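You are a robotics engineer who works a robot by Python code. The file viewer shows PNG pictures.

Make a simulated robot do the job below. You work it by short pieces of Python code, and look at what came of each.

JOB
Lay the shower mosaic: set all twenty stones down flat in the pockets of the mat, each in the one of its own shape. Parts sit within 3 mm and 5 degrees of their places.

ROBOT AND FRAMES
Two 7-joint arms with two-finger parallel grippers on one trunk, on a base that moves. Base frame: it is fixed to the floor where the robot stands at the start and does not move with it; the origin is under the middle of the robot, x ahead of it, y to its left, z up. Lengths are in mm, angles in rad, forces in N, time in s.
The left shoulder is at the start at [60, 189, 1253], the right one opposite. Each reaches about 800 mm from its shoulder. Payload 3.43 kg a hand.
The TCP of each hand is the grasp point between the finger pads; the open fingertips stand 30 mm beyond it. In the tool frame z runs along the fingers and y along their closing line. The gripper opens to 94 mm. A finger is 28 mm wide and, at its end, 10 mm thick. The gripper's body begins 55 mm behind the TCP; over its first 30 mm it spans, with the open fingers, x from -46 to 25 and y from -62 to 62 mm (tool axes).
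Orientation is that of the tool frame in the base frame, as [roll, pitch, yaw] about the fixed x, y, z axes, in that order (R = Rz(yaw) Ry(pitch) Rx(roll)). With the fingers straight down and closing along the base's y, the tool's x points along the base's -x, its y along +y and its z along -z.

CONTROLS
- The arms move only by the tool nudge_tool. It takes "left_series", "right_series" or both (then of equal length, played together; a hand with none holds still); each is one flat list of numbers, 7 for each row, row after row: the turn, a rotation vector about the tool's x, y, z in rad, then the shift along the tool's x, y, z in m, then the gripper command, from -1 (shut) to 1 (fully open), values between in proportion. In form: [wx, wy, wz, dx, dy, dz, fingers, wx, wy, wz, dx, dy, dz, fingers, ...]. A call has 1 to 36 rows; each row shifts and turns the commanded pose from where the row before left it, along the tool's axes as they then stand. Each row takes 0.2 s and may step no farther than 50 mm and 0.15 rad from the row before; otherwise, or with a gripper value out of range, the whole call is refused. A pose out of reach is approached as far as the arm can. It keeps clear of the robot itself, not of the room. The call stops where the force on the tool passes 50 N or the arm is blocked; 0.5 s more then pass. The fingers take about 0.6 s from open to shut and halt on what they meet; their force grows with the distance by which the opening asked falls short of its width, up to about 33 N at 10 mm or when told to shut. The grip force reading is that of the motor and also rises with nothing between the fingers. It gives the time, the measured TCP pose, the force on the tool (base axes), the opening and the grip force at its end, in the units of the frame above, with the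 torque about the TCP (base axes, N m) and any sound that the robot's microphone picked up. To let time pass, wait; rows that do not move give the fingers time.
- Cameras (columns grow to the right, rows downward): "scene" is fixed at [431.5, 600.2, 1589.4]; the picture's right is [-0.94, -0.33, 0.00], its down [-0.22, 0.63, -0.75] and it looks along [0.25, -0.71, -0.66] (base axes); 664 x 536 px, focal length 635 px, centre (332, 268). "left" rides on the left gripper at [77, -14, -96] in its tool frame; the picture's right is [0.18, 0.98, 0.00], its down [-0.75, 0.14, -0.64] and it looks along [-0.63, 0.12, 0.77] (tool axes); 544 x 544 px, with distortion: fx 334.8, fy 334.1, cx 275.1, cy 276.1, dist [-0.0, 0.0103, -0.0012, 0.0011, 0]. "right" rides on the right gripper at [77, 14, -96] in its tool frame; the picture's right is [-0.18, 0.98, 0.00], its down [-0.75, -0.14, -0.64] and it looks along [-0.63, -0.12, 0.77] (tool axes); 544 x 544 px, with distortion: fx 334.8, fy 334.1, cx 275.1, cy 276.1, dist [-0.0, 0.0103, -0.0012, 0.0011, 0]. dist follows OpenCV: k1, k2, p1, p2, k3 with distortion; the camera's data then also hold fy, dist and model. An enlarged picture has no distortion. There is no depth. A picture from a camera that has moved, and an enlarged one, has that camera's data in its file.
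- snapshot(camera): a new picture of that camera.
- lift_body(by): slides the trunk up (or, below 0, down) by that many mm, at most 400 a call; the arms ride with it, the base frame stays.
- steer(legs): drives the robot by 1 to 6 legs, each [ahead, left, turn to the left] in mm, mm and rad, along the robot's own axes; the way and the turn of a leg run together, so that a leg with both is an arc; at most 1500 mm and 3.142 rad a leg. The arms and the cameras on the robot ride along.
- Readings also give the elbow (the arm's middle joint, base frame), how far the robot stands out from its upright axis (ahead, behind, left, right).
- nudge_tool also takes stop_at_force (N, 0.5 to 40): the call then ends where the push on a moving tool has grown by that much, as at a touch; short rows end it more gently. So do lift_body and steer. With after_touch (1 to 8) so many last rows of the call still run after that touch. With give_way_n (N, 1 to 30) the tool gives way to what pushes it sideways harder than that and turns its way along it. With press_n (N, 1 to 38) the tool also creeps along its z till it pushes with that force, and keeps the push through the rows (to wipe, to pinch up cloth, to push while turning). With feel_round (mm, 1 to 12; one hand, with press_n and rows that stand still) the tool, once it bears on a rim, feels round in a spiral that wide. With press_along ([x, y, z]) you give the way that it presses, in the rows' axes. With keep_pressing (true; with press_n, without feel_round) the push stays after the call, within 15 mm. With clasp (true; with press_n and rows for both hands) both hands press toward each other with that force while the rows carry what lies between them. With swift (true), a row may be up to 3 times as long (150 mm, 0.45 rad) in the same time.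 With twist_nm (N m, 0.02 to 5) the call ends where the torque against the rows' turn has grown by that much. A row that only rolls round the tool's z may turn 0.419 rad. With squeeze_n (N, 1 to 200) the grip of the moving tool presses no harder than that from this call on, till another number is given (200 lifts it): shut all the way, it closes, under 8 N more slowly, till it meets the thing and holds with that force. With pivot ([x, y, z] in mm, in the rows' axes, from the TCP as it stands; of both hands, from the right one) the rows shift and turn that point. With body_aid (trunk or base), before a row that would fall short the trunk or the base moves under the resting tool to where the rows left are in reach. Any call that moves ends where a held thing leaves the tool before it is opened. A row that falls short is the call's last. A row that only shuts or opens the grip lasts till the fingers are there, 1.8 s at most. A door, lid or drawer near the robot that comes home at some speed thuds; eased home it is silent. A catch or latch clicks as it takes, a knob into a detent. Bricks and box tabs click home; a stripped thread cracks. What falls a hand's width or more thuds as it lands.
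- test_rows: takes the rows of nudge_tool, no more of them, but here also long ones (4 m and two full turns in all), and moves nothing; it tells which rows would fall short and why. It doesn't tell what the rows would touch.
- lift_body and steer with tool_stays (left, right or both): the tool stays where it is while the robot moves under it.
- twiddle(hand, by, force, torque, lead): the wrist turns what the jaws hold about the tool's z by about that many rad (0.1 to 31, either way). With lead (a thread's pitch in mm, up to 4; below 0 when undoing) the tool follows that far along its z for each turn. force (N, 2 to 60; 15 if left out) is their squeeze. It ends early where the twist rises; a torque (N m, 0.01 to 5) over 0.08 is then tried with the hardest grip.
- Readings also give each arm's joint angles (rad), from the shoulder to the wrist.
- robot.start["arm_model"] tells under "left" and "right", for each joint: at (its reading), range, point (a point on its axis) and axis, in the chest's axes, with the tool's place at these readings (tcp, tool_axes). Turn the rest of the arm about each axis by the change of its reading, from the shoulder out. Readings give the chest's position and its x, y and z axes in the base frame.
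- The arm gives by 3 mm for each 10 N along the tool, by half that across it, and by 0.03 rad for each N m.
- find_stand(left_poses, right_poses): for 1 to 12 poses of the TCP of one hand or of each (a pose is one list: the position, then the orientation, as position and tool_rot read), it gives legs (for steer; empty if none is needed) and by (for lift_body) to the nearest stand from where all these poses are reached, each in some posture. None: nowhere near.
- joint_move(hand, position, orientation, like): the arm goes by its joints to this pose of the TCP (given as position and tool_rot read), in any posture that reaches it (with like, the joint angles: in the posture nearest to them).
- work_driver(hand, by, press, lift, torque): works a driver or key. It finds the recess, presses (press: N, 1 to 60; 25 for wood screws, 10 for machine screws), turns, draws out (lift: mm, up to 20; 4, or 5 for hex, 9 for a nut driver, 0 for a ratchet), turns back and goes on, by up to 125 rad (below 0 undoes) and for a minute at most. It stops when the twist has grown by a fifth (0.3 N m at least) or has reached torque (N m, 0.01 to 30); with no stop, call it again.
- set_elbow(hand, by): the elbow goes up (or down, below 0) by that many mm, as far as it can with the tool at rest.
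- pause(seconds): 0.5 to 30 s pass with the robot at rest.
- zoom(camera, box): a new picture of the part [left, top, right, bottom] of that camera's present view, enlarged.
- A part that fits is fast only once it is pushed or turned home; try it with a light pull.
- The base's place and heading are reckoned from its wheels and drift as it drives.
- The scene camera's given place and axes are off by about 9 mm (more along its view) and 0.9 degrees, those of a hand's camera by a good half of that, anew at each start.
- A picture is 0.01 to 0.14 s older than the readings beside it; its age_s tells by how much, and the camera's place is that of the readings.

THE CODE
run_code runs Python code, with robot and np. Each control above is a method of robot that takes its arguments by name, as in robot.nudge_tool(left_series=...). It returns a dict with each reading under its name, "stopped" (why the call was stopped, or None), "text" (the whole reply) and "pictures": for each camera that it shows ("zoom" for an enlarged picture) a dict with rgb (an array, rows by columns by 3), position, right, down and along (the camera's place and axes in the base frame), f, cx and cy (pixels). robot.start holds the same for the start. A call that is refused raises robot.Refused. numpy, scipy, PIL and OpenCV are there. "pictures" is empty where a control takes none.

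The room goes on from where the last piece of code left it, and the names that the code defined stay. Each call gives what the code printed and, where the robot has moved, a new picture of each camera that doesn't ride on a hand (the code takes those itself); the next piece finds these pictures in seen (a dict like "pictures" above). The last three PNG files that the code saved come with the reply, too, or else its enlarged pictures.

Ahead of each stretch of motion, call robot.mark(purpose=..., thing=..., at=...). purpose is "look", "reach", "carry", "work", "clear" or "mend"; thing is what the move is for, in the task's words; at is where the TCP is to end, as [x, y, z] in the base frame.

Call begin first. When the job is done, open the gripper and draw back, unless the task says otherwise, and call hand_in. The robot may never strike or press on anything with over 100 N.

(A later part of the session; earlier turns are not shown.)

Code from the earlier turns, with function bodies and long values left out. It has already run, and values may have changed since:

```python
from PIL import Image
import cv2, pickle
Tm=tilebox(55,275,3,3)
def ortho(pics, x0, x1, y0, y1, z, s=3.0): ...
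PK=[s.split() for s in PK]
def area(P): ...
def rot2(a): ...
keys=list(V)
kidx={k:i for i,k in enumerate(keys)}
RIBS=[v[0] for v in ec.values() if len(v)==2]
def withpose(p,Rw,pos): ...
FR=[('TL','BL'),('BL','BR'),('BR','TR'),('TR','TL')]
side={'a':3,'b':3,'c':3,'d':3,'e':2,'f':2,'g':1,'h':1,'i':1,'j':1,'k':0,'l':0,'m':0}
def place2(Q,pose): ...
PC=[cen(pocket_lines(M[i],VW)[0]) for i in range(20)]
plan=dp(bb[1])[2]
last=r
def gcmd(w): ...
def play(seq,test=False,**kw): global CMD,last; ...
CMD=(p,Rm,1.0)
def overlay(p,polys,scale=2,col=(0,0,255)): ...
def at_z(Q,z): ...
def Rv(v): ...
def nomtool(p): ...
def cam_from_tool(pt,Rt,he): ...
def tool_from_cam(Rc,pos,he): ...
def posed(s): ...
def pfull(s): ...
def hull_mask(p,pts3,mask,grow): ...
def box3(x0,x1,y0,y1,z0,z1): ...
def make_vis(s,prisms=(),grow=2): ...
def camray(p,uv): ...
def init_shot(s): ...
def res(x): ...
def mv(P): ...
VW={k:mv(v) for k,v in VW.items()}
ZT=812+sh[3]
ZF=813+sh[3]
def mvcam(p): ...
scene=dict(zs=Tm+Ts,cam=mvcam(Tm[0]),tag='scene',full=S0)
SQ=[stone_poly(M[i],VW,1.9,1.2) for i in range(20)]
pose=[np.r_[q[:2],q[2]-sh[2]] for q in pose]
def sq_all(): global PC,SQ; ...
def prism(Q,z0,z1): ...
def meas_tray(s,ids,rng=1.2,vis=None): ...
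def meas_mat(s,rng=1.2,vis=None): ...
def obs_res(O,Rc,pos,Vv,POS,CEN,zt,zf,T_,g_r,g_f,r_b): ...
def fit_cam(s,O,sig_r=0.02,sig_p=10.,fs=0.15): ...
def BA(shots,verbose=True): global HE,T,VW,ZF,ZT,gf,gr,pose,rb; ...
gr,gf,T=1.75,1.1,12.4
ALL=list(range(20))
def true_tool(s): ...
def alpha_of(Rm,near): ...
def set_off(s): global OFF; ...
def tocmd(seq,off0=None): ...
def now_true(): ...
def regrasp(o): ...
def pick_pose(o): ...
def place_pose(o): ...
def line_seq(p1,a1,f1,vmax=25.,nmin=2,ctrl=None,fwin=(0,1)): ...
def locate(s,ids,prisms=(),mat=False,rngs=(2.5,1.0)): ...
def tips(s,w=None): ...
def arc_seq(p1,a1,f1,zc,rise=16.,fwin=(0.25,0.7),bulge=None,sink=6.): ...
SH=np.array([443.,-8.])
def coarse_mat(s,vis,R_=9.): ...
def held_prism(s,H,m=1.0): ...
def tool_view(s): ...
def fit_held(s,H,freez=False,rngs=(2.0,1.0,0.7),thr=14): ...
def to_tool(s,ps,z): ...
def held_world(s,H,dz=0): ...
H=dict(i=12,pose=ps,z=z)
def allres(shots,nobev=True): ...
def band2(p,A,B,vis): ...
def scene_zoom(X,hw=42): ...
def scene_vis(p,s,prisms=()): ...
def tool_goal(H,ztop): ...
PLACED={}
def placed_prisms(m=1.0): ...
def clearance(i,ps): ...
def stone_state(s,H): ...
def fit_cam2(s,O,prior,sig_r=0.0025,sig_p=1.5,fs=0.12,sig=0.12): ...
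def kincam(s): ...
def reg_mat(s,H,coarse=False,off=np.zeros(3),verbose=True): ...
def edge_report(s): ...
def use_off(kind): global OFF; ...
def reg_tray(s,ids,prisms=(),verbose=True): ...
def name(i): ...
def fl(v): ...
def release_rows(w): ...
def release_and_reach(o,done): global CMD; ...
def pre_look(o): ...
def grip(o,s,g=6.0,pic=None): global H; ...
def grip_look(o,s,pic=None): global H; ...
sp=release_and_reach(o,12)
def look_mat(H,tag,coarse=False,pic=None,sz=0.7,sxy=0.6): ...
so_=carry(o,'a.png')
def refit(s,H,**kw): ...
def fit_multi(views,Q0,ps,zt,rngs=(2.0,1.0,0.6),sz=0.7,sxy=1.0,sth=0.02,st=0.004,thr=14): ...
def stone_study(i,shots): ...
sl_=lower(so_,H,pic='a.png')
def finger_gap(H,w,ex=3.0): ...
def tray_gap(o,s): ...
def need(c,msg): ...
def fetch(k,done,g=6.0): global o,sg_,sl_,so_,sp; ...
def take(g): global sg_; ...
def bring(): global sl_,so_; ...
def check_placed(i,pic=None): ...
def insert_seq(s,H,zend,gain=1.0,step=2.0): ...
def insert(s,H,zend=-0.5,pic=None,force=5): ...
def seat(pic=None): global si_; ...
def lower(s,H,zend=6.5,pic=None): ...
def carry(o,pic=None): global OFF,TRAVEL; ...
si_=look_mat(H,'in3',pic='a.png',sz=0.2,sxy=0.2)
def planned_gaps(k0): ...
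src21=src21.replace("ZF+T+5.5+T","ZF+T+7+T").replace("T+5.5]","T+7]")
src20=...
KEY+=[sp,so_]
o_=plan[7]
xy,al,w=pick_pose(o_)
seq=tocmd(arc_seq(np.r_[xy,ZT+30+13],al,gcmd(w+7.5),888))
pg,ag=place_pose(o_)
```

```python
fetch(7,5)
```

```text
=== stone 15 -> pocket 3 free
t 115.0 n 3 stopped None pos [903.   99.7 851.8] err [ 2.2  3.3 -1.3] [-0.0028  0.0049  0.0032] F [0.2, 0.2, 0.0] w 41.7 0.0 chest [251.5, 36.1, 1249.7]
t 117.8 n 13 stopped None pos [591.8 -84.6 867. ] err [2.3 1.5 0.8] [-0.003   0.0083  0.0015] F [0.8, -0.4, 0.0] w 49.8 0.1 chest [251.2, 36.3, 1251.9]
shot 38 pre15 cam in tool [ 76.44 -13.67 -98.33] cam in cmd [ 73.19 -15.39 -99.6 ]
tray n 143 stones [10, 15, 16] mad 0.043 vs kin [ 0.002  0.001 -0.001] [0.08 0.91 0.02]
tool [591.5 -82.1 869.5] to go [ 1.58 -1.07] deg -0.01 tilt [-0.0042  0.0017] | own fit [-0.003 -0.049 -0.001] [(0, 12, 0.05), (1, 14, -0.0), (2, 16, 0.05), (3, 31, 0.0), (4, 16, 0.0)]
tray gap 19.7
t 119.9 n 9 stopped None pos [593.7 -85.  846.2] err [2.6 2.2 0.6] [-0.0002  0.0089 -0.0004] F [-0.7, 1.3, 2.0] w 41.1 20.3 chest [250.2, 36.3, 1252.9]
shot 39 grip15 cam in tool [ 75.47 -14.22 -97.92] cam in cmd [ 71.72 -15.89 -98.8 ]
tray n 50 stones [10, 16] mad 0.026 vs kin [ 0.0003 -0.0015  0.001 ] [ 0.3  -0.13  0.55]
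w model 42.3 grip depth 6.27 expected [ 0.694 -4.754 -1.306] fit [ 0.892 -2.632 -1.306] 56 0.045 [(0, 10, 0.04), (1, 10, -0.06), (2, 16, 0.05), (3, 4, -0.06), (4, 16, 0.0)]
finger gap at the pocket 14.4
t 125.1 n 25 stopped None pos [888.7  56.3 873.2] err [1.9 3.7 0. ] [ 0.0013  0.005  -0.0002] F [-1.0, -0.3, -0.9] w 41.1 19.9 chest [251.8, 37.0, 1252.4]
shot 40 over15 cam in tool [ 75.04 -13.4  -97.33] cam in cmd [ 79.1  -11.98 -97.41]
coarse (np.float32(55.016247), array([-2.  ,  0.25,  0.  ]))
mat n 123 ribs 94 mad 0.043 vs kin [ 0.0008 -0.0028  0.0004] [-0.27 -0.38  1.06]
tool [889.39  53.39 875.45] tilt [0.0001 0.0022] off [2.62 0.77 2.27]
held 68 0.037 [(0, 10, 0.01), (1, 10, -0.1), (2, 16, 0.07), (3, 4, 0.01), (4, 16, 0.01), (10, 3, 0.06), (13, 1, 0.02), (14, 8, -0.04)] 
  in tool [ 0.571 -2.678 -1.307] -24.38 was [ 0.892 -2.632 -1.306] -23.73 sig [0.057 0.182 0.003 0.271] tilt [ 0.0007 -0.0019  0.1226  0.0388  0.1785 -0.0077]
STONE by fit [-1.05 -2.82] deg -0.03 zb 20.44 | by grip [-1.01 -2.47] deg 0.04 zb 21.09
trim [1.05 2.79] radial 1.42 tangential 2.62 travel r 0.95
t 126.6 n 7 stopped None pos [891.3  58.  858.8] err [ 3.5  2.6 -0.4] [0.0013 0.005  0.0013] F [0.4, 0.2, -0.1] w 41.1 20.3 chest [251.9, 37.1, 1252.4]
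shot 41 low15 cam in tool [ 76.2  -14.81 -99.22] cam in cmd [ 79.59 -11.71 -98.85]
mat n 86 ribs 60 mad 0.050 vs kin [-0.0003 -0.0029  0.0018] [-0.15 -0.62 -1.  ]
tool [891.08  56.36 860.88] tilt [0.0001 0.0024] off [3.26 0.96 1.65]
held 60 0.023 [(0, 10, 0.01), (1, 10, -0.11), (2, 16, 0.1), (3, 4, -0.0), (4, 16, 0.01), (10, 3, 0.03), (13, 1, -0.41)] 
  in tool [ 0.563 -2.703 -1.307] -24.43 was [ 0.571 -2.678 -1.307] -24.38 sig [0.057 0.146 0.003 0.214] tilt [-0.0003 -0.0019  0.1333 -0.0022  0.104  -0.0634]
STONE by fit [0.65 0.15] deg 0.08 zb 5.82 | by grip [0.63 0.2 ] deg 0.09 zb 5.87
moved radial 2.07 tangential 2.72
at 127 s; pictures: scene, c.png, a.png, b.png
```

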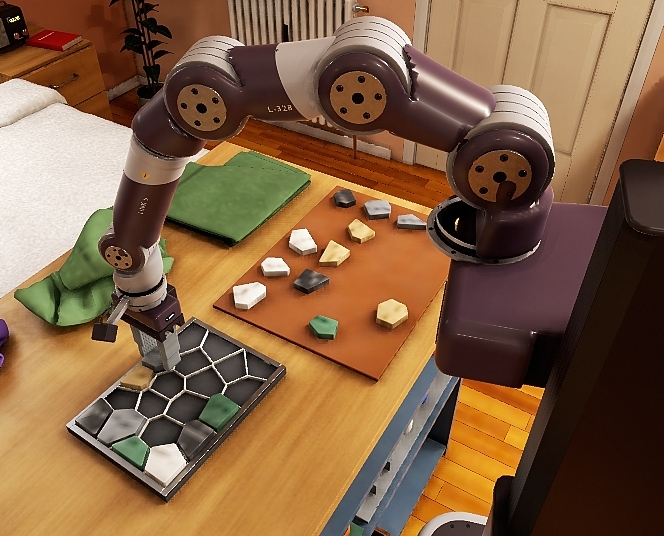

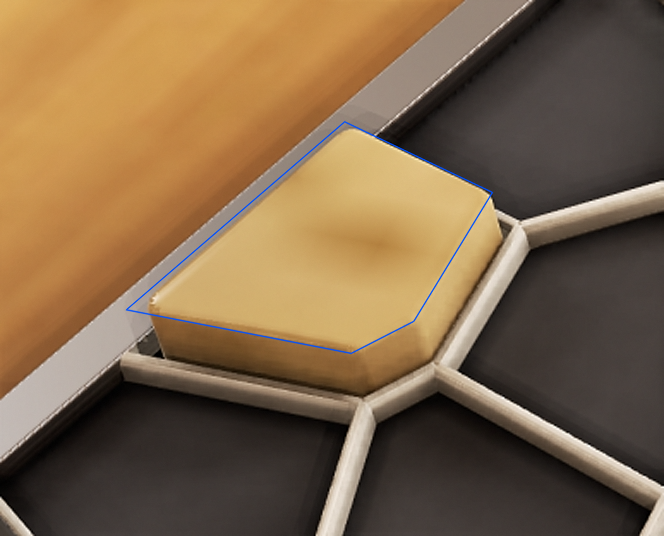

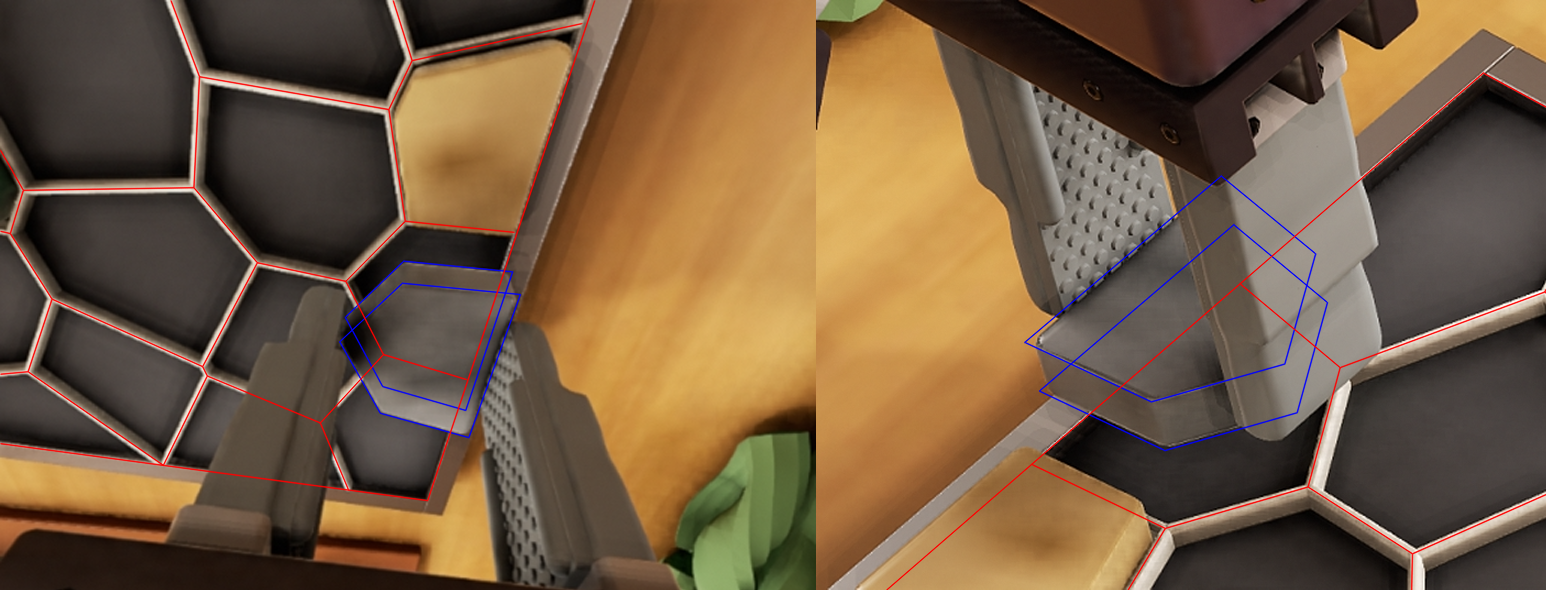

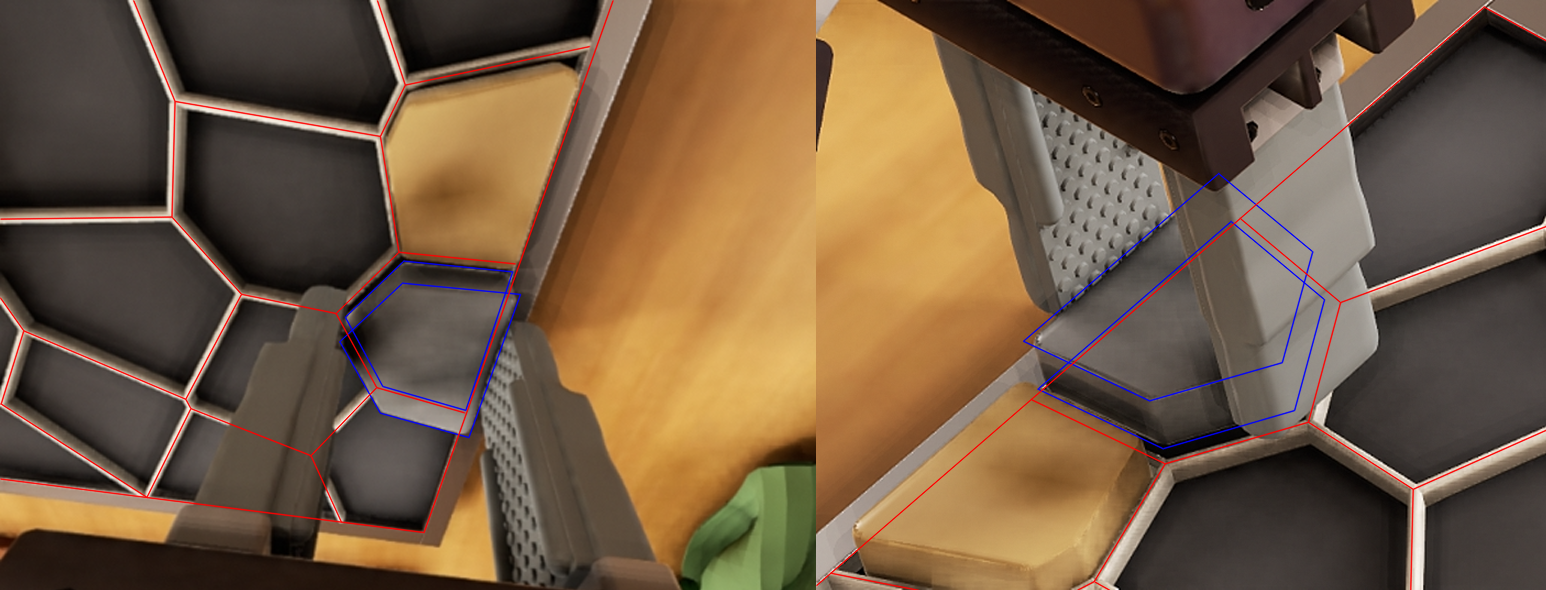

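```python
seat();KEY+=[so_];fetch(8,15)
```

```text
from [0.63 0.2 ] deg 0.09 zb 5.87
t 127.8 n 5 stopped None pos [891.5  58.  853.3] err [4.  2.7 0.4] [0.0015 0.0017 0.0021] F [-0.2, 0.5, 3.9] w 41.1 19.9 chest [252.0, 36.6, 1252.5]
shot 42 in15 cam in tool [ 76.09 -15.26 -97.5 ] cam in cmd [ 79.6  -12.07 -98.02]
mat n 85 ribs 59 mad 0.052 vs kin [ 0.0003 -0.0011  0.0018] [-0.51 -1.15  0.66]
tool [890.59  55.98 855.19] tilt [0.004  0.0039] off [3.08 0.66 2.34]
held 54 0.048 [(0, 10, 0.06), (1, 10, -0.01), (2, 16, -0.0), (3, 4, 0.01), (4, 10, -0.73), (10, 3, -0.05), (13, 1, -0.69)] 
  in tool [ 0.557 -2.674 -1.309] -24.32 was [ 0.571 -2.678 -1.307] -24.38 sig [0.056 0.119 0.003 0.158] tilt [-0.0005  0.0008  0.1039 -0.0738 -0.0654  0.1132]
STONE by fit [ 0.23 -0.19] deg 0.04 zb 0.26 | by grip [ 0.29 -0.13] deg 0.15 zb 0.20
=== stone 14 -> pocket 19 free
t 129.2 n 3 stopped None pos [892.1  59.1 852.4] err [ 4.6  3.8 -0.5] [0.003  0.0035 0.0031] F [0.2, 0.0, -1.0] w 47.3 0.1 chest [252.8, 37.4, 1251.6]
t 133.6 n 18 stopped None pos [ 603.3 -432.7  866.9] err [2.4 4.4 1.5] [0.0041 0.002  0.0012] F [0.4, -0.5, -0.5] w 44.3 0.1 chest [250.9, 35.8, 1251.6]
shot 43 pre14 cam in tool [ 78.6  -12.8  -96.91] cam in cmd [ 81.94 -16.29 -98.39]
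tray n 109 stones [9, 14, 19] mad 0.138 vs kin [ 0.0004 -0.0001 -0.001 ] [-2.5   0.32  0.11]
tool [ 602.2 -433.7  867.9] to go [1.43 0.08] deg 0.16 tilt [-0.0002  0.0065] | own fit [ 0.015  0.139 -0.01 ] [(0, 7, 0.06), (1, 22, -0.61), (2, 30, 0.0), (3, 18, -0.29)]
tray gap 27.3
t 135.7 n 9 stopped None pos [ 605.6 -432.7  846.4] err [3.2 4.4 0. ] [-0.0002  0.0031 -0.0027] F [0.1, 0.2, 0.2] w 34.4 20.9 chest [250.9, 35.7, 1251.6]
shot 44 grip14 cam in tool [ 75.41 -14.77 -99.42] cam in cmd [ 79.84 -18.09 -99.2 ]
tray n 52 stones [9, 19] mad 0.095 vs kin [ 0.0009 -0.0007 -0.0037] [ 0.1   0.78 -0.04]
w model 36.1 grip depth 5.34 expected [-1.343  2.142 -2.871] fit [-1.413  3.74  -2.898] 52 0.074 [(0, 14, 0.06), (1, 2, -0.03), (2, 26, 0.07), (3, 10, -0.1)]
finger gap at the pocket 41.0
t 141.5 n 24 stopped None pos [743.9  20.7 872.2] err [ 4.5  2.1 -1.5] [-0.0016  0.0041 -0.0076] F [0.4, 0.5, -0.7] w 34.4 20.5 chest [250.9, 36.9, 1251.6]
shot 45 over14 cam in tool [ 76.66 -15.53 -98.29] cam in cmd [ 72.55 -11.55 -97.13]
coarse (np.float32(46.495792), array([ 0.25, -0.5 ,  0.  ]))
mat n 66 ribs 49 mad 0.026 vs kin [-0.0019 -0.0003  0.0004] [ 1.45  0.76 -0.12]
tool [745.43  20.21 874.  ] tilt [-0.0032 -0.0045] off [6.05 1.63 0.35]
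held 53 0.078 [(0, 14, -0.0), (1, 4, -0.07), (2, 13, 0.07), (3, 10, -0.23), (10, 7, 0.08), (11, 1, -0.23), (13, 4, -0.08)] 
  in tool [-0.87   3.892 -2.901] -23.78 was [-1.413  3.74  -2.898] -24.66 sig [0.162 0.114 0.006 0.26 ] tilt [-2.000e-04  6.000e-04 -9.730e-02 -4.200e-02  2.781e-01  1.606e-01]
STONE by fit [ 2.24 -0.54] deg -0.71 zb 19.62 | by grip [ 2.76 -0.59] deg -0.49 zb 18.74
trim [-1.25  0.7 ] radial -1.18 tangential 0.81 travel r 0.38
t 143.2 n 7 stopped None pos [740.4  22.6 860.5] err [ 2.3  3.3 -0. ] [-0.0024  0.0095 -0.0041] F [0.9, 1.5, -0.8] w 34.4 20.0 chest [250.9, 36.9, 1251.6]
shot 46 low14 cam in tool [ 75.91 -14.66 -98.28] cam in cmd [ 73.67 -10.15 -98.95]
mat n 46 ribs 33 mad 0.031 vs kin [ 0.0002  0.0003 -0.0011] [ 0.26 -0.31 -1.02]
tool [742.1   21.74 861.71] tilt [-0.0044 -0.0033] off [3.97 2.47 1.17]
held 59 0.05 [(0, 14, -0.11), (1, 4, 0.0), (2, 19, -0.03), (3, 10, 0.6), (10, 7, 0.02), (11, 1, -0.2), (13, 4, -0.03)] 
  in tool [-0.844  3.887 -2.905] -23.75 was [-0.87   3.892 -2.901] -23.78 sig [0.127 0.1   0.005 0.194] tilt [-1.200e-03 -1.000e-04 -1.330e-02 -6.430e-02  1.119e-01  8.410e-02]
STONE by fit [-1.09  1.03] deg -0.11 zb 7.35 | by grip [-1.12  0.98] deg 0.09 zb 7.32
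moved radial -3.17 tangential 1.83
at 143 s; pictures: scene, c.png, a.png, b.png
```

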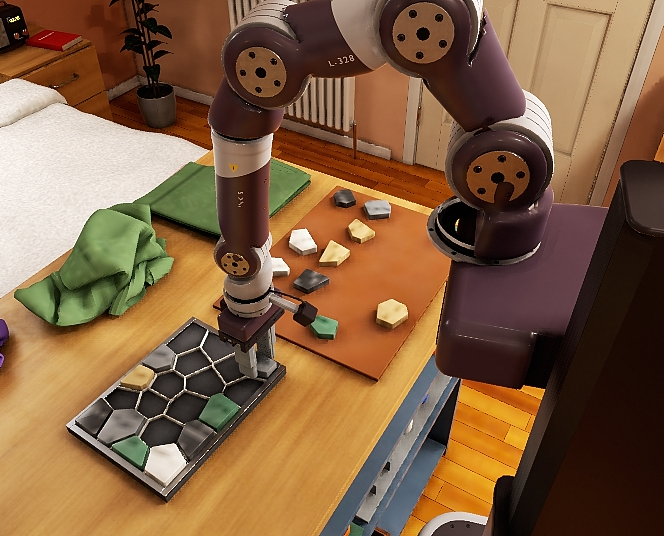

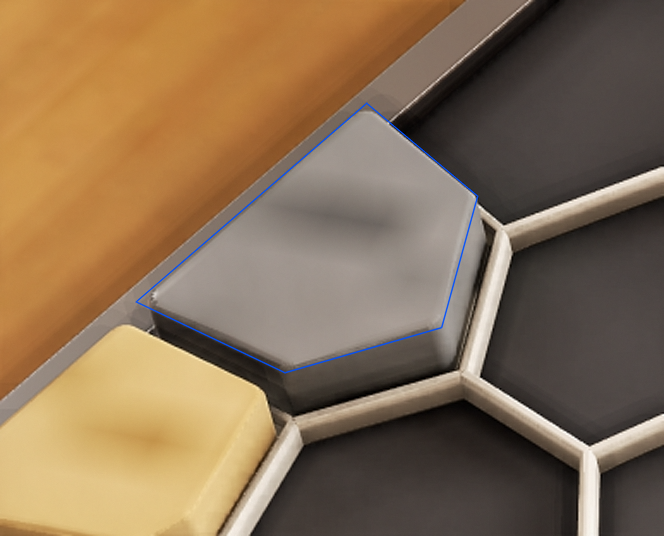

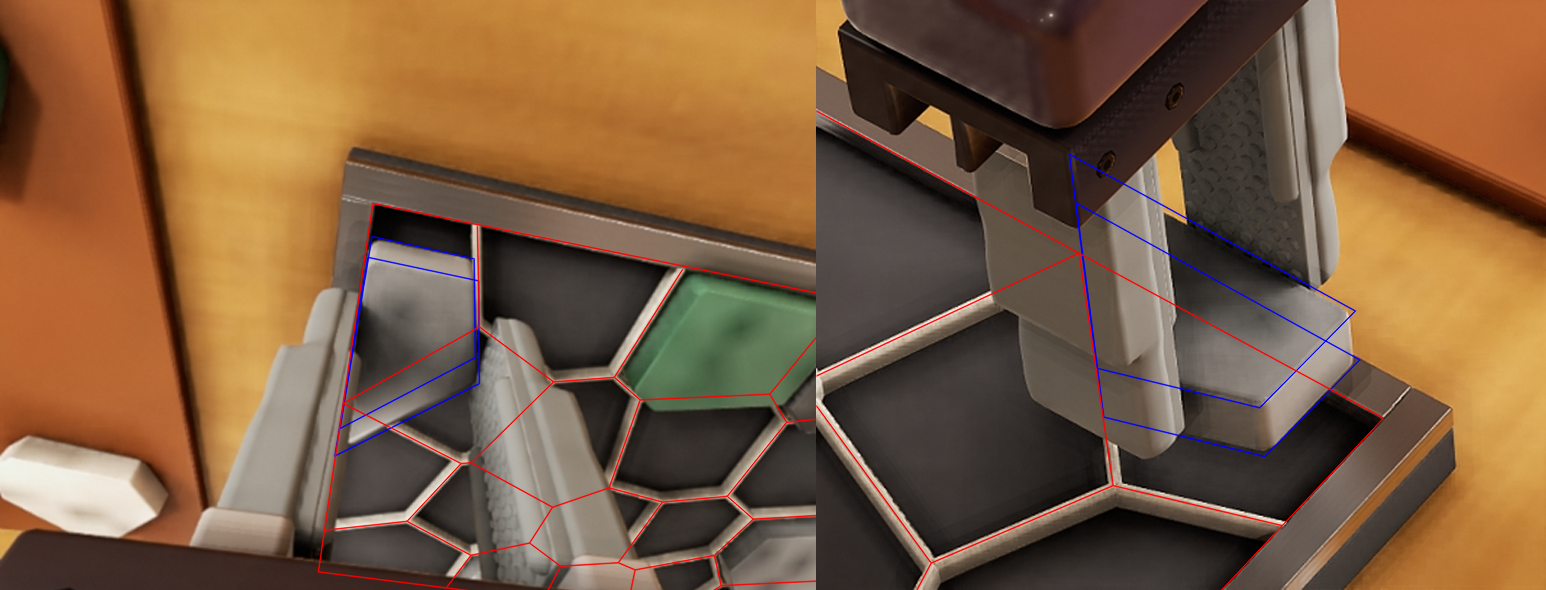

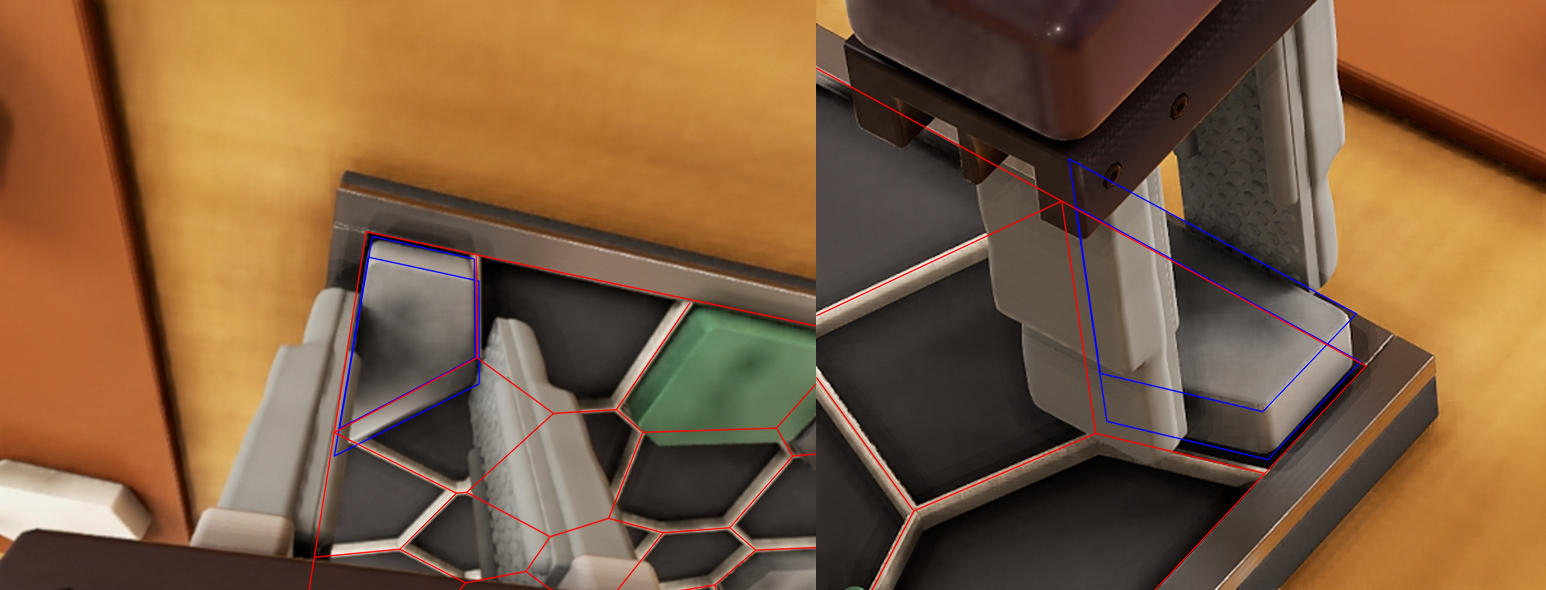

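```python
edge_report(so_);edge_report(sl_)
KEY+=[so_,sl_];BA(KEY,verbose=False);edge_report(so_);edge_report(sl_)
t=tool_view(so_);Q=place2(SQ[14],H['pose']);Q2=place2(SQ[14],np.r_[H['pose'][:2],-2.881])
Image.fromarray(overlay(posed(t)[-1],[at_z(Q,H['z']),at_z(Q,H['z']-T)],2)).save('a.png')
Image.fromarray(overlay(posed(t)[-1],[],2)).save('b.png')
refit(so_,H,sz=0.7,sxy=1);refit(sl_,H,sz=0.7,sxy=1)
p=withpose(Tm[2],*scene['cam'])
im=ortho([withpose(q,*scene['cam']) for q in Tm],VW['f'][0]-50,VW['f'][0]+30,VW['f'][1]-15,VW['f'][1]+65,ZF+2,10)
for a_,b_ in RIBS+FR:
    q=[(int(round((VW['f'][1]+65-VW[k][1])*10*16)),int(round((VW['f'][0]+30-VW[k][0])*10*16))) for k in(a_,b_)]
    cv2.line(im,q[0],q[1],(255,0,0),1,cv2.LINE_AA,4)
Image.fromarray(im).save('c.png')
```

```text
[('BL-BR', 17, -0.1), ('f-v', 10, -0.03), ('u-t', 7, 0.04), ('u-v', 16, -0.03), ('x-G', 2, -0.04), ('z-A', 4, -0.02), ('z-E', 8, 0.02), ('J-g', 2, 0.01)]
[('BL-BR', 13, -0.12), ('f-v', 16, -0.02), ('u-t', 3, 0.04), ('u-v', 9, -0.01), ('x-G', 1, 0.02), ('z-A', 4, -0.05)]
ZT ZF T gr gf rb [824.941 817.483  13.196   1.858   1.016   1.3  ] [2.005 2.011 0.031 0.015 0.025 0.025]
HE [ 8.60000e-03 -1.70000e-03 -4.30000e-03  7.45544e+01 -1.44548e+01
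 -8.93105e+01] [5.0000e-04 5.0000e-04 8.0000e-04 1.5800e-01 1.5830e-01 1.9956e+00]
mat [181.49 247.58 181.5  247.6 ]
[('BL-BR', 17, -0.01), ('f-v', 10, -0.03), ('u-t', 7, 0.05), ('u-v', 16, -0.01), ('x-G', 2, -0.04), ('z-A', 4, -0.08), ('z-E', 8, 0.03), ('J-g', 2, -0.03)]
[('BL-BR', 13, -0.02), ('f-v', 16, -0.0), ('u-t', 3, 0.06), ('u-v', 9, -0.01), ('x-G', 1, 0.07), ('z-A', 4, -0.12)]
both (array([-0.79724798,  3.9028572 , -2.90300252]), np.float64(-23.622079782576733)) [(0, 14, -0.0), (1, 4, -0.06), (2, 13, 0.04), (3, 10, -0.24), (10, 7, 0.07), (11, 1, -0.32), (13, 4, -0.04)] [-1.000e-04  2.000e-04 -1.065e-01 -1.740e-02  1.977e-01  5.960e-02]
hand (array([-1.08808064,  3.88705524, -2.90614863]), np.float64(-24.030750910493772)) [(0, 14, 0.05), (1, 4, -0.04), (2, 14, 0.02), (3, 10, -0.25)] [ 0.0001  0.0002 -0.0244  0.      0.      0.    ]
scene (array([-0.74339881,  4.07261186, -2.89470637]), np.float64(-23.78779443572871)) [(0, 7, 0.0), (1, 1, -0.56), (3, 4, 0.0)] [-0.    -0.     0.048  0.     0.     0.   ]
both (array([-0.93175307,  3.87998196, -2.90603124]), np.float64(-23.88776248115325)) [(0, 14, -0.06), (1, 4, -0.01), (2, 23, -0.02), (3, 10, 0.6), (10, 7, 0.05), (11, 1, -0.19), (13, 4, -0.03)] [-0.0012 -0.0001  0.0166 -0.0611  0.0679  0.0353]
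hand (array([-0.16035321,  3.69411037, -2.90619805]), np.float64(-23.53736674204795)) [(0, 7, -0.71), (1, 4, 0.02), (2, 18, 0.01), (3, 9, -0.0)] [-1.000e-04  5.000e-04  1.659e-01  0.000e+00  0.000e+00  0.000e+00]
scene (array([-0.89896126,  3.86417494, -2.89487459]), np.float64(-23.808348113475894)) [(0, 7, -0.0), (1, 1, -0.52), (3, 4, 0.0)] [ 0.     -0.0001  0.0458  0.      0.      0.    ]
at 143 s; pictures: a.png, b.png, c.png
```

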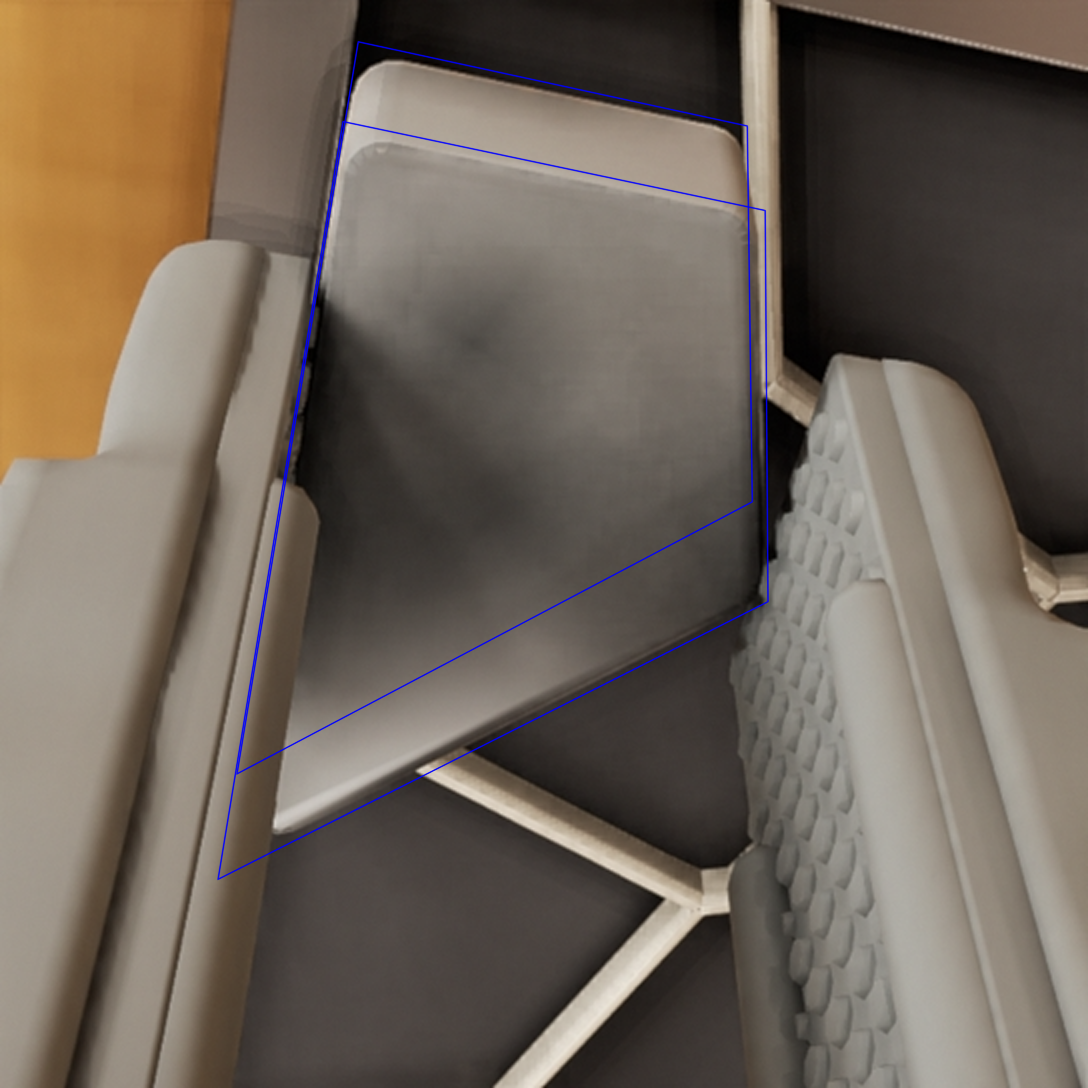

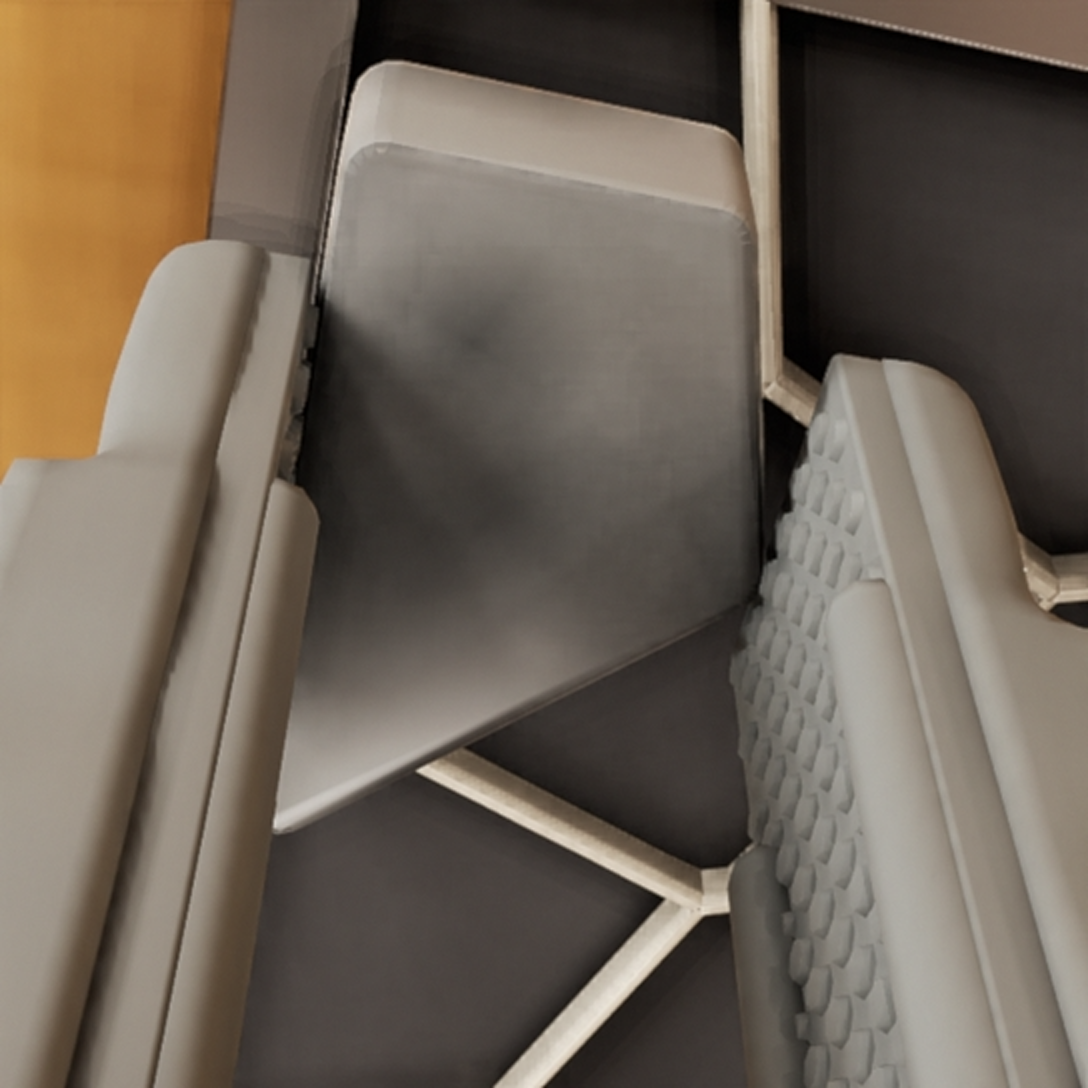

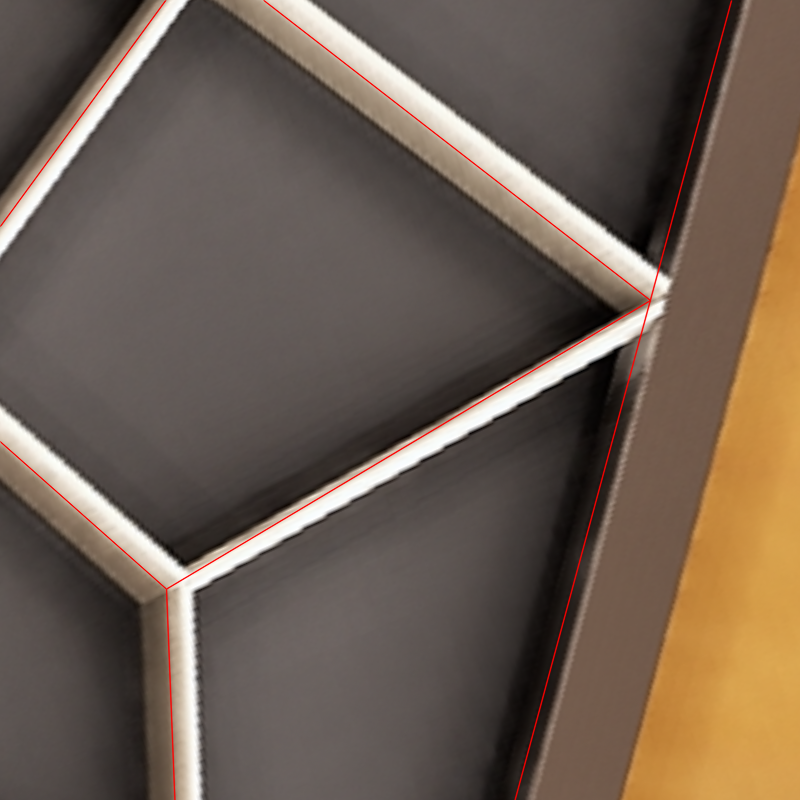

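```python
e=(VW['BR']-VW['f'])/np.linalg.norm(VW['BR']-VW['f']);VW['f2']=VW['f']+1.3*e
keys.append('f2');kidx['f2']=len(keys)-1;side['f2']=2
PK[14]='v2 v f f2 J I'.split();PK[19]='J f2 BR g'.split()
ec={}
for P in PK:
    for a_,b_ in zip(P,P[1:]+P[:1]): ec.setdefault(frozenset((a_,b_)),[]).append((a_,b_))
RIBS=[v[0] for v in ec.values() if len(v)==2]
PKc=[P if area(np.array([VW[k] for k in P]))>0 else P[::-1] for P in PK]
oldPC=[c_.copy() for c_ in PC];sq_all();pose=[np.r_[pose[i][:2]+rot2(pose[i][2])@(PC[i]-oldPC[i]),pose[i][2]] for i in range(20)]
for s in KEY:
    O=s['O']
    for c1,c2 in((1,2),(2,1)):
        k=(O[:,c1]==kidx['f'])&((O[:,c2]==kidx['J'])|((O[:,c2]==kidx['BR'])&(O[:,0]==14)));O[k,c1]=kidx['f2']
KEY=list({id(s):s for s in KEY}.values())
BA(KEY,verbose=False)
scene['O']=np.r_[meas_tray(scene,ALL,1.0),meas_mat(scene)]
BA(KEY,verbose=False);print(np.linalg.norm(VW['f']-VW['f2']));edge_report(scene if False else so_)
O=scene['O'][scene['O'][:,0]<0];edge_report(dict(O=O,cam=scene['cam']))
H['pose'][:2]+=rot2(H['pose'][2])@(PC[14]-oldPC[14])
for s in(so_,sl_): reg_mat(s,H);refit(s,H,sz=0.7,sxy=1)
```

```text
ZT ZF T gr gf rb [824.974 817.416  13.202   1.889   0.952   1.301] [2.005 2.011 0.031 0.015 0.025 0.025]
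HE [ 8.60000e-03 -1.90000e-03 -4.30000e-03  7.46084e+01 -1.44589e+01
 -8.93080e+01] [5.0000e-04 5.0000e-04 8.0000e-04 1.5810e-01 1.5820e-01 1.9956e+00]
mat [181.54 247.62 181.58 247.64]
ZT ZF T gr gf rb [824.975 817.418  13.204   1.888   0.951   1.303] [2.005 2.011 0.031 0.015 0.026 0.025]
HE [ 8.60000e-03 -1.90000e-03 -4.30000e-03  7.46074e+01 -1.44574e+01
 -8.93069e+01] [5.0000e-04 5.0000e-04 8.0000e-04 1.5810e-01 1.5820e-01 1.9956e+00]
mat [181.54 247.61 181.58 247.64]
1.6202155819701982
[('BL-BR', 17, -0.01), ('f-v', 10, -0.03), ('u-t', 7, 0.04), ('u-v', 16, -0.01), ('x-G', 2, -0.03), ('z-A', 4, -0.07), ('z-E', 8, 0.03), ('J-g', 2, -0.02)]
[('TL-BL', 34, -0.09), ('TR-TL', 44, 0.2), ('BR-TR', 62, 0.0), ('BL-BR', 58, -0.1), ('a-n', 6, -0.01), ('b-p', 7, 0.08), ('c-r', 6, 0.1), ('d-t', 6, -0.01), ('e-u', 8, -0.1), ('f-v', 26, -0.01), ('n-m', 11, -0.08), ('o-n', 5, -0.04), ('o-A', 5, -0.04), ('p-o', 7, -0.05), ('q-p', 1, 0.12), ('q-y', 11, 0.07), ('r-q', 5, -0.09), ('s-r', 5, 0.01), ('s-w', 5, 0.03), ('t-s', 7, -0.23), ('u-t', 7, -0.02), ('u-v', 16, 0.11), ('v2-w', 10, -0.03), ('v2-I', 20, 0.02), ('w-x', 4, -0.19), ('x-y', 4, -0.06), ('x-G', 9, 0.04), ('y-z', 4, -0.21), ('z-A', 4, 0.06), ('z-E', 8, 0.03), ('A-B', 5, -0.03), ('B-l', 8, 0.05), ('B-C', 6, 0.16), ('C-k', 7, -0.14), ('D-j', 7, -0.02), ('D-C', 8, -0.19), ('E-D', 8, -0.22), ('F-i', 7, -0.0), ('F-E', 2, -0.05), ('G-F', 10, -0.14), ('H-h', 16, 0.04), ('H-G', 2, -0.01), ('I-H', 6, -0.31), ('J-g', 14, -0.04), ('J-I', 12, -0.06), ('f2-J', 28, -0.21)]
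mat n 64 ribs 47 mad 0.025 vs kin [-0.0018 -0.0003  0.0004] [ 1.18  0.63 -0.11]
both (array([-0.45585711,  3.8465656 , -2.90257537]), np.float64(-23.886463998369933)) [(0, 14, -0.01), (1, 4, -0.06), (2, 18, 0.12), (3, 10, -0.09), (10, 7, 0.08), (11, 1, -0.16), (13, 4, -0.05)] [-4.000e-04 -1.000e-04 -1.499e-01 -5.470e-02  1.548e-01  7.520e-02]
hand (array([-0.71506388,  3.77653859, -2.90338924]), np.float64(-24.233192131202866)) [(0, 14, 0.04), (1, 4, -0.03), (2, 22, 0.07), (3, 10, -0.15)] [-0.0001 -0.     -0.0602  0.      0.      0.    ]
scene (array([-0.31798913,  3.95180152, -2.89485155]), np.float64(-23.802323123945715)) [(0, 7, -0.01), (1, 1, -0.5), (3, 4, -0.01)] [ 0.0001 -0.0001  0.0448  0.      0.      0.    ]
mat n 46 ribs 33 mad 0.026 vs kin [ 0.0002  0.0006 -0.001 ] [ 0.04 -0.45 -0.97]
both (array([-0.47866098,  3.56316724, -2.89697198]), np.float64(-23.663024196798787)) [(0, 14, -0.05), (1, 4, 0.01), (2, 18, -0.06), (3, 10, 0.49), (10, 7, 0.03), (11, 1, -0.29), (13, 4, -0.02)] [-0.0004 -0.0004  0.0211 -0.0288  0.1358  0.0375]
hand (array([-0.66215075,  3.52936014, -2.89725285]), np.float64(-23.949984131864653)) [(0, 14, -0.04), (1, 4, 0.02), (2, 18, -0.05), (3, 10, 0.49)] [-0.0006 -0.0004  0.0691  0.      0.      0.    ]
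scene (array([-0.49166535,  3.77839755, -2.8954068 ]), np.float64(-23.808881703164023)) [(0, 7, 0.0), (1, 1, -0.45), (3, 4, 0.0)] [ 0.     -0.0001  0.041   0.      0.      0.    ]
at 143 s; pictures: none, as the robot has not moved
```

```python
H['pose']=np.array([-0.47,3.75,-2.899]);H['z']=-23.8
seat();fetch(9,14)
```

```text
from [-1.12  1.01] deg 0.25 zb 7.40
t 145.1 n 7 stopped stopped in row 7 (left hand): the force on the tool changed by as much as was asked; the commanded pose now lies on the row's line, as far along as the tool got pos [741.8  21.3 854.2] err [2.9 2.7 1.6] [-0.0041  0.0109 -0.002 ] F [-0.8, -0.4, 0.6] w 34.4 20.5 chest [250.7, 36.9, 1251.6]
shot 47 in14 cam in tool [ 75.89 -14.9  -97.18] cam in cmd [ 72.81 -10.78 -99.55]
mat n 42 ribs 31 mad 0.022 vs kin [-0.001  -0.0007  0.0009] [-0.98  0.26 -0.16]
tool [742.28  21.09 855.22] tilt [-0.0055 -0.0028] off [3.36 2.52 2.59]
held 41 0.079 [(0, 6, -0.1), (1, 2, -0.01), (2, 18, -0.04), (3, 10, 0.13), (11, 1, -0.28), (13, 4, -0.03)] 
  in tool [-0.78   3.672 -2.896] -23.7 was [-0.47   3.75  -2.899] -23.8 sig [0.113 0.102 0.005 0.153] tilt [ 0.0001 -0.0011 -0.0734 -0.0691 -0.0273  0.0188]
STONE by fit [-0.39  0.52] deg 0.39 zb 0.91 | by grip [-0.78  0.48] deg 0.22 zb 0.81
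Traceback (most recent call last):
  File "code65", line 2, in <module>
    seat();fetch(9,14)
    ~~~~^^
RuntimeError: check failed: seated
at 145 s; pictures: scene, 609_zoom.png, 610_zoom.png, 611_zoom.png
```

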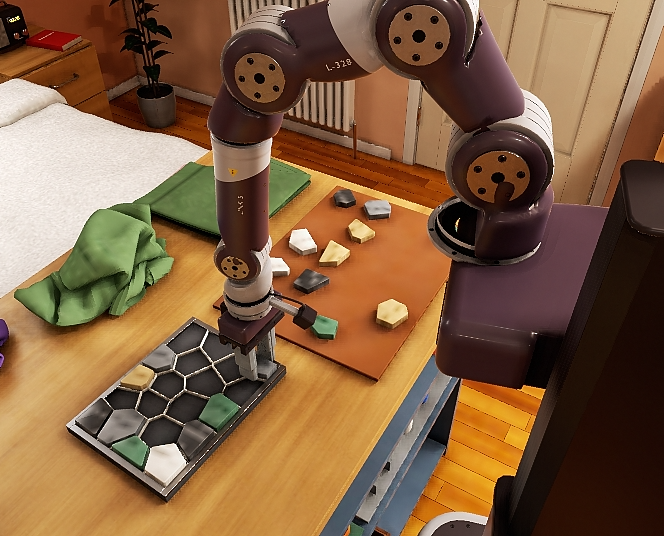

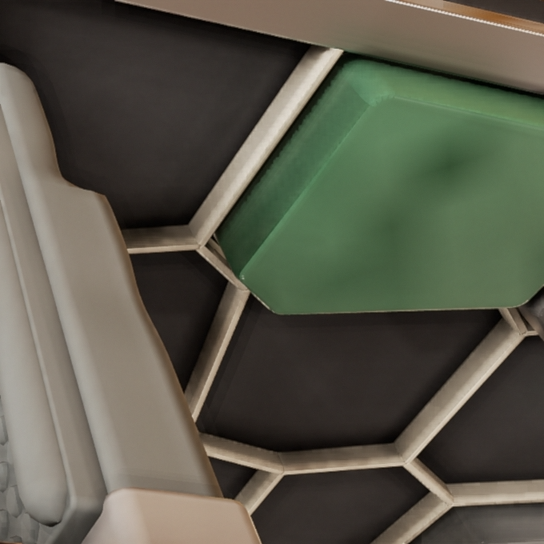

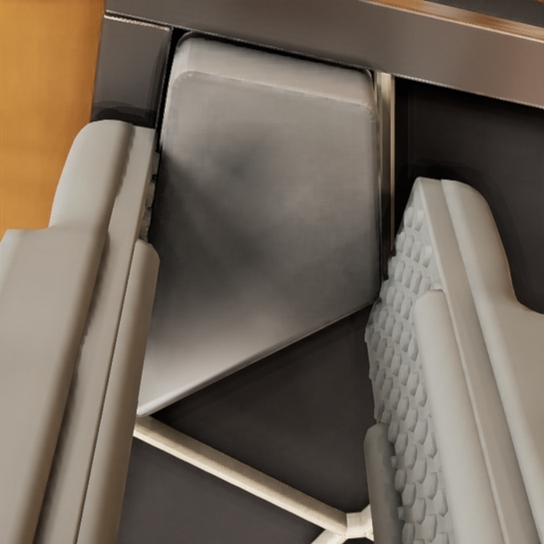

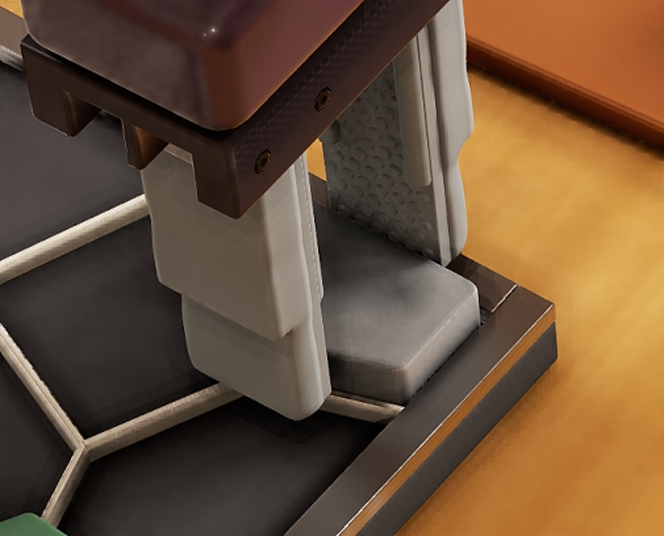

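```python
src22='''
def seat(pic=None):
    global si_,CMD
    d,th,zb=stone_state(sl_,H);need(np.linalg.norm(d)<2.6 and abs(th)<0.03,'alignment')
    off0=true_tool(sl_)[0]-CMD[0]
    si_=insert(sl_,H,zend=-0.2,pic=pic);d,th,zb=si_['state']
    if last['stopped']: CMD=(np.r_[CMD[0][:2],true_tool(si_)[0][2]-off0[2]],CMD[1],CMD[2])
    need(zb<1.6 and si_['f']['z']-T-ZF<1.8,'seated');PLACED[H['i']]=np.r_[PC[H['i']]+d*0.5,th*0.5]
'''
exec(src22)
CMD=(CMD[0]+[0,0,1.2],CMD[1],CMD[2]);PLACED[14]=np.r_[PC[14]+[-0.3,0.3],0]
fetch(9,14)
```

```text
=== stone 8 -> pocket 18 free
t 146.3 n 3 stopped None pos [742.2  21.5 853.8] err [ 3.3  2.9 -0. ] [-0.0029  0.0116 -0.003 ] F [0.7, 0.0, 0.0] w 40.1 0.1 chest [251.0, 36.9, 1251.6]
t 149.8 n 14 stopped None pos [ 688.4 -364.6  866.9] err [0.5 2.5 1.4] [-0.0011  0.0088 -0.0047] F [-0.7, 0.6, -0.6] w 50.5 0.1 chest [250.7, 35.3, 1251.3]
shot 48 pre8 cam in tool [ 74.89 -13.25 -98.77] cam in cmd [  75.15   -9.96 -100.77]
tray n 198 stones [2, 7, 8, 9] mad 0.099 vs kin [ 0.001   0.0013 -0.0002] [-0.64  0.44 -0.55]
tool [ 690.5 -364.1  868.9] to go [-0.59  0.52] deg 0.25 tilt [-0.0066 -0.0011] | own fit [-0.12  -0.009  0.001] [(0, 37, 0.0), (1, 16, 0.04), (2, 18, -0.06), (3, 8, 0.1), (4, 19, 0.0)]
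tray gap 17.0
t 152.0 n 9 stopped None pos [ 689.6 -362.6  847.3] err [2.3 4.  1.8] [0.0018 0.0116 0.0011] F [-0.5, -0.1, 0.2] w 42.3 22.0 chest [250.7, 35.3, 1251.3]
shot 49 grip8 cam in tool [ 75.22 -15.94 -96.68] cam in cmd [ 74.27 -10.97 -99.31]
tray n 98 stones [2, 7, 9] mad 0.048 vs kin [ 0.0022 -0.0013 -0.0016] [-0.47  1.23  1.02]
w model 43.3 grip depth 6.01 expected [-3.795  3.15  -1.31 ] fit [-3.708  3.41  -1.298] 52 0.121 [(1, 14, 0.16), (2, 14, -0.15), (3, 2, 0.36), (4, 22, 0.08)]
finger gap at the pocket 10.3
t 156.1 n 15 stopped None pos [751.6  69.7 872. ] err [ 4.6  3.  -1.7] [-0.0006  0.0128  0.0012] F [-0.9, -0.1, -0.9] w 42.3 21.8 chest [251.0, 37.3, 1248.6]
shot 50 over8 cam in tool [ 77.04 -15.   -98.53] cam in cmd [ 81.49 -10.3  -96.64]
coarse (np.float32(57.253036), array([1.75, 0.25, 0.  ]))
mat n 64 ribs 53 mad 0.041 vs kin [0.0004 0.0022 0.0007] [-0.28 -1.58 -0.19]
tool [750.78  68.02 874.2 ] tilt [-0.012   0.0012] off [3.76 1.28 0.47]
held 69 0.031 [(1, 14, 0.02), (2, 16, -0.03), (3, 4, 0.14), (4, 22, 0.0), (10, 2, 0.03), (14, 11, 0.01)] 
  in tool [-3.677  3.687 -1.299] -23.66 was [-3.708  3.41  -1.298] -23.99 sig [0.119 0.216 0.004 0.327] tilt [-0.0005 -0.0019  0.1709  0.0677  0.0666 -0.1115]
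STONE by fit [-1.38 -0.43] deg -0.07 zb 19.97 | by grip [-1.28 -0.52] deg 0.00 zb 19.64
trim [1.53 0.42] radial 1.59 tangential 0.04 travel r 0.37
t 157.8 n 7 stopped None pos [751.1  69.1 858.7] err [ 2.5  1.9 -1.6] [-0.0006  0.0128  0.0001] F [0.4, 0.7, -1.1] w 42.3 21.4 chest [251.0, 37.3, 1248.6]
shot 51 low8 cam in tool [ 76.01 -13.47 -98.24] cam in cmd [ 78.95 -10.35 -96.52]
mat n 59 ribs 52 mad 0.030 vs kin [ 0.0005  0.002  -0.0002] [-0.69  0.46  0.92]
tool [751.17  68.12 861.67] tilt [-0.0113  0.0018] off [2.61 0.95 1.41]
held 64 0.023 [(1, 14, 0.03), (2, 16, 0.01), (3, 4, -0.25), (4, 22, 0.0), (10, 2, 0.02), (14, 6, 0.03)] 
  in tool [-3.618  3.66  -1.299] -23.61 was [-3.677  3.687 -1.299] -23.66 sig [0.116 0.147 0.005 0.216] tilt [-0.0004 -0.0017  0.156   0.0813  0.0295 -0.1612]
STONE by fit [-0.93 -0.28] deg -0.04 zb 7.49 | by grip [-1.12 -0.3 ] deg -0.04 zb 7.44
moved radial 0.40 tangential -0.00
at 158 s; pictures: scene, c.png, a.png, b.png
```

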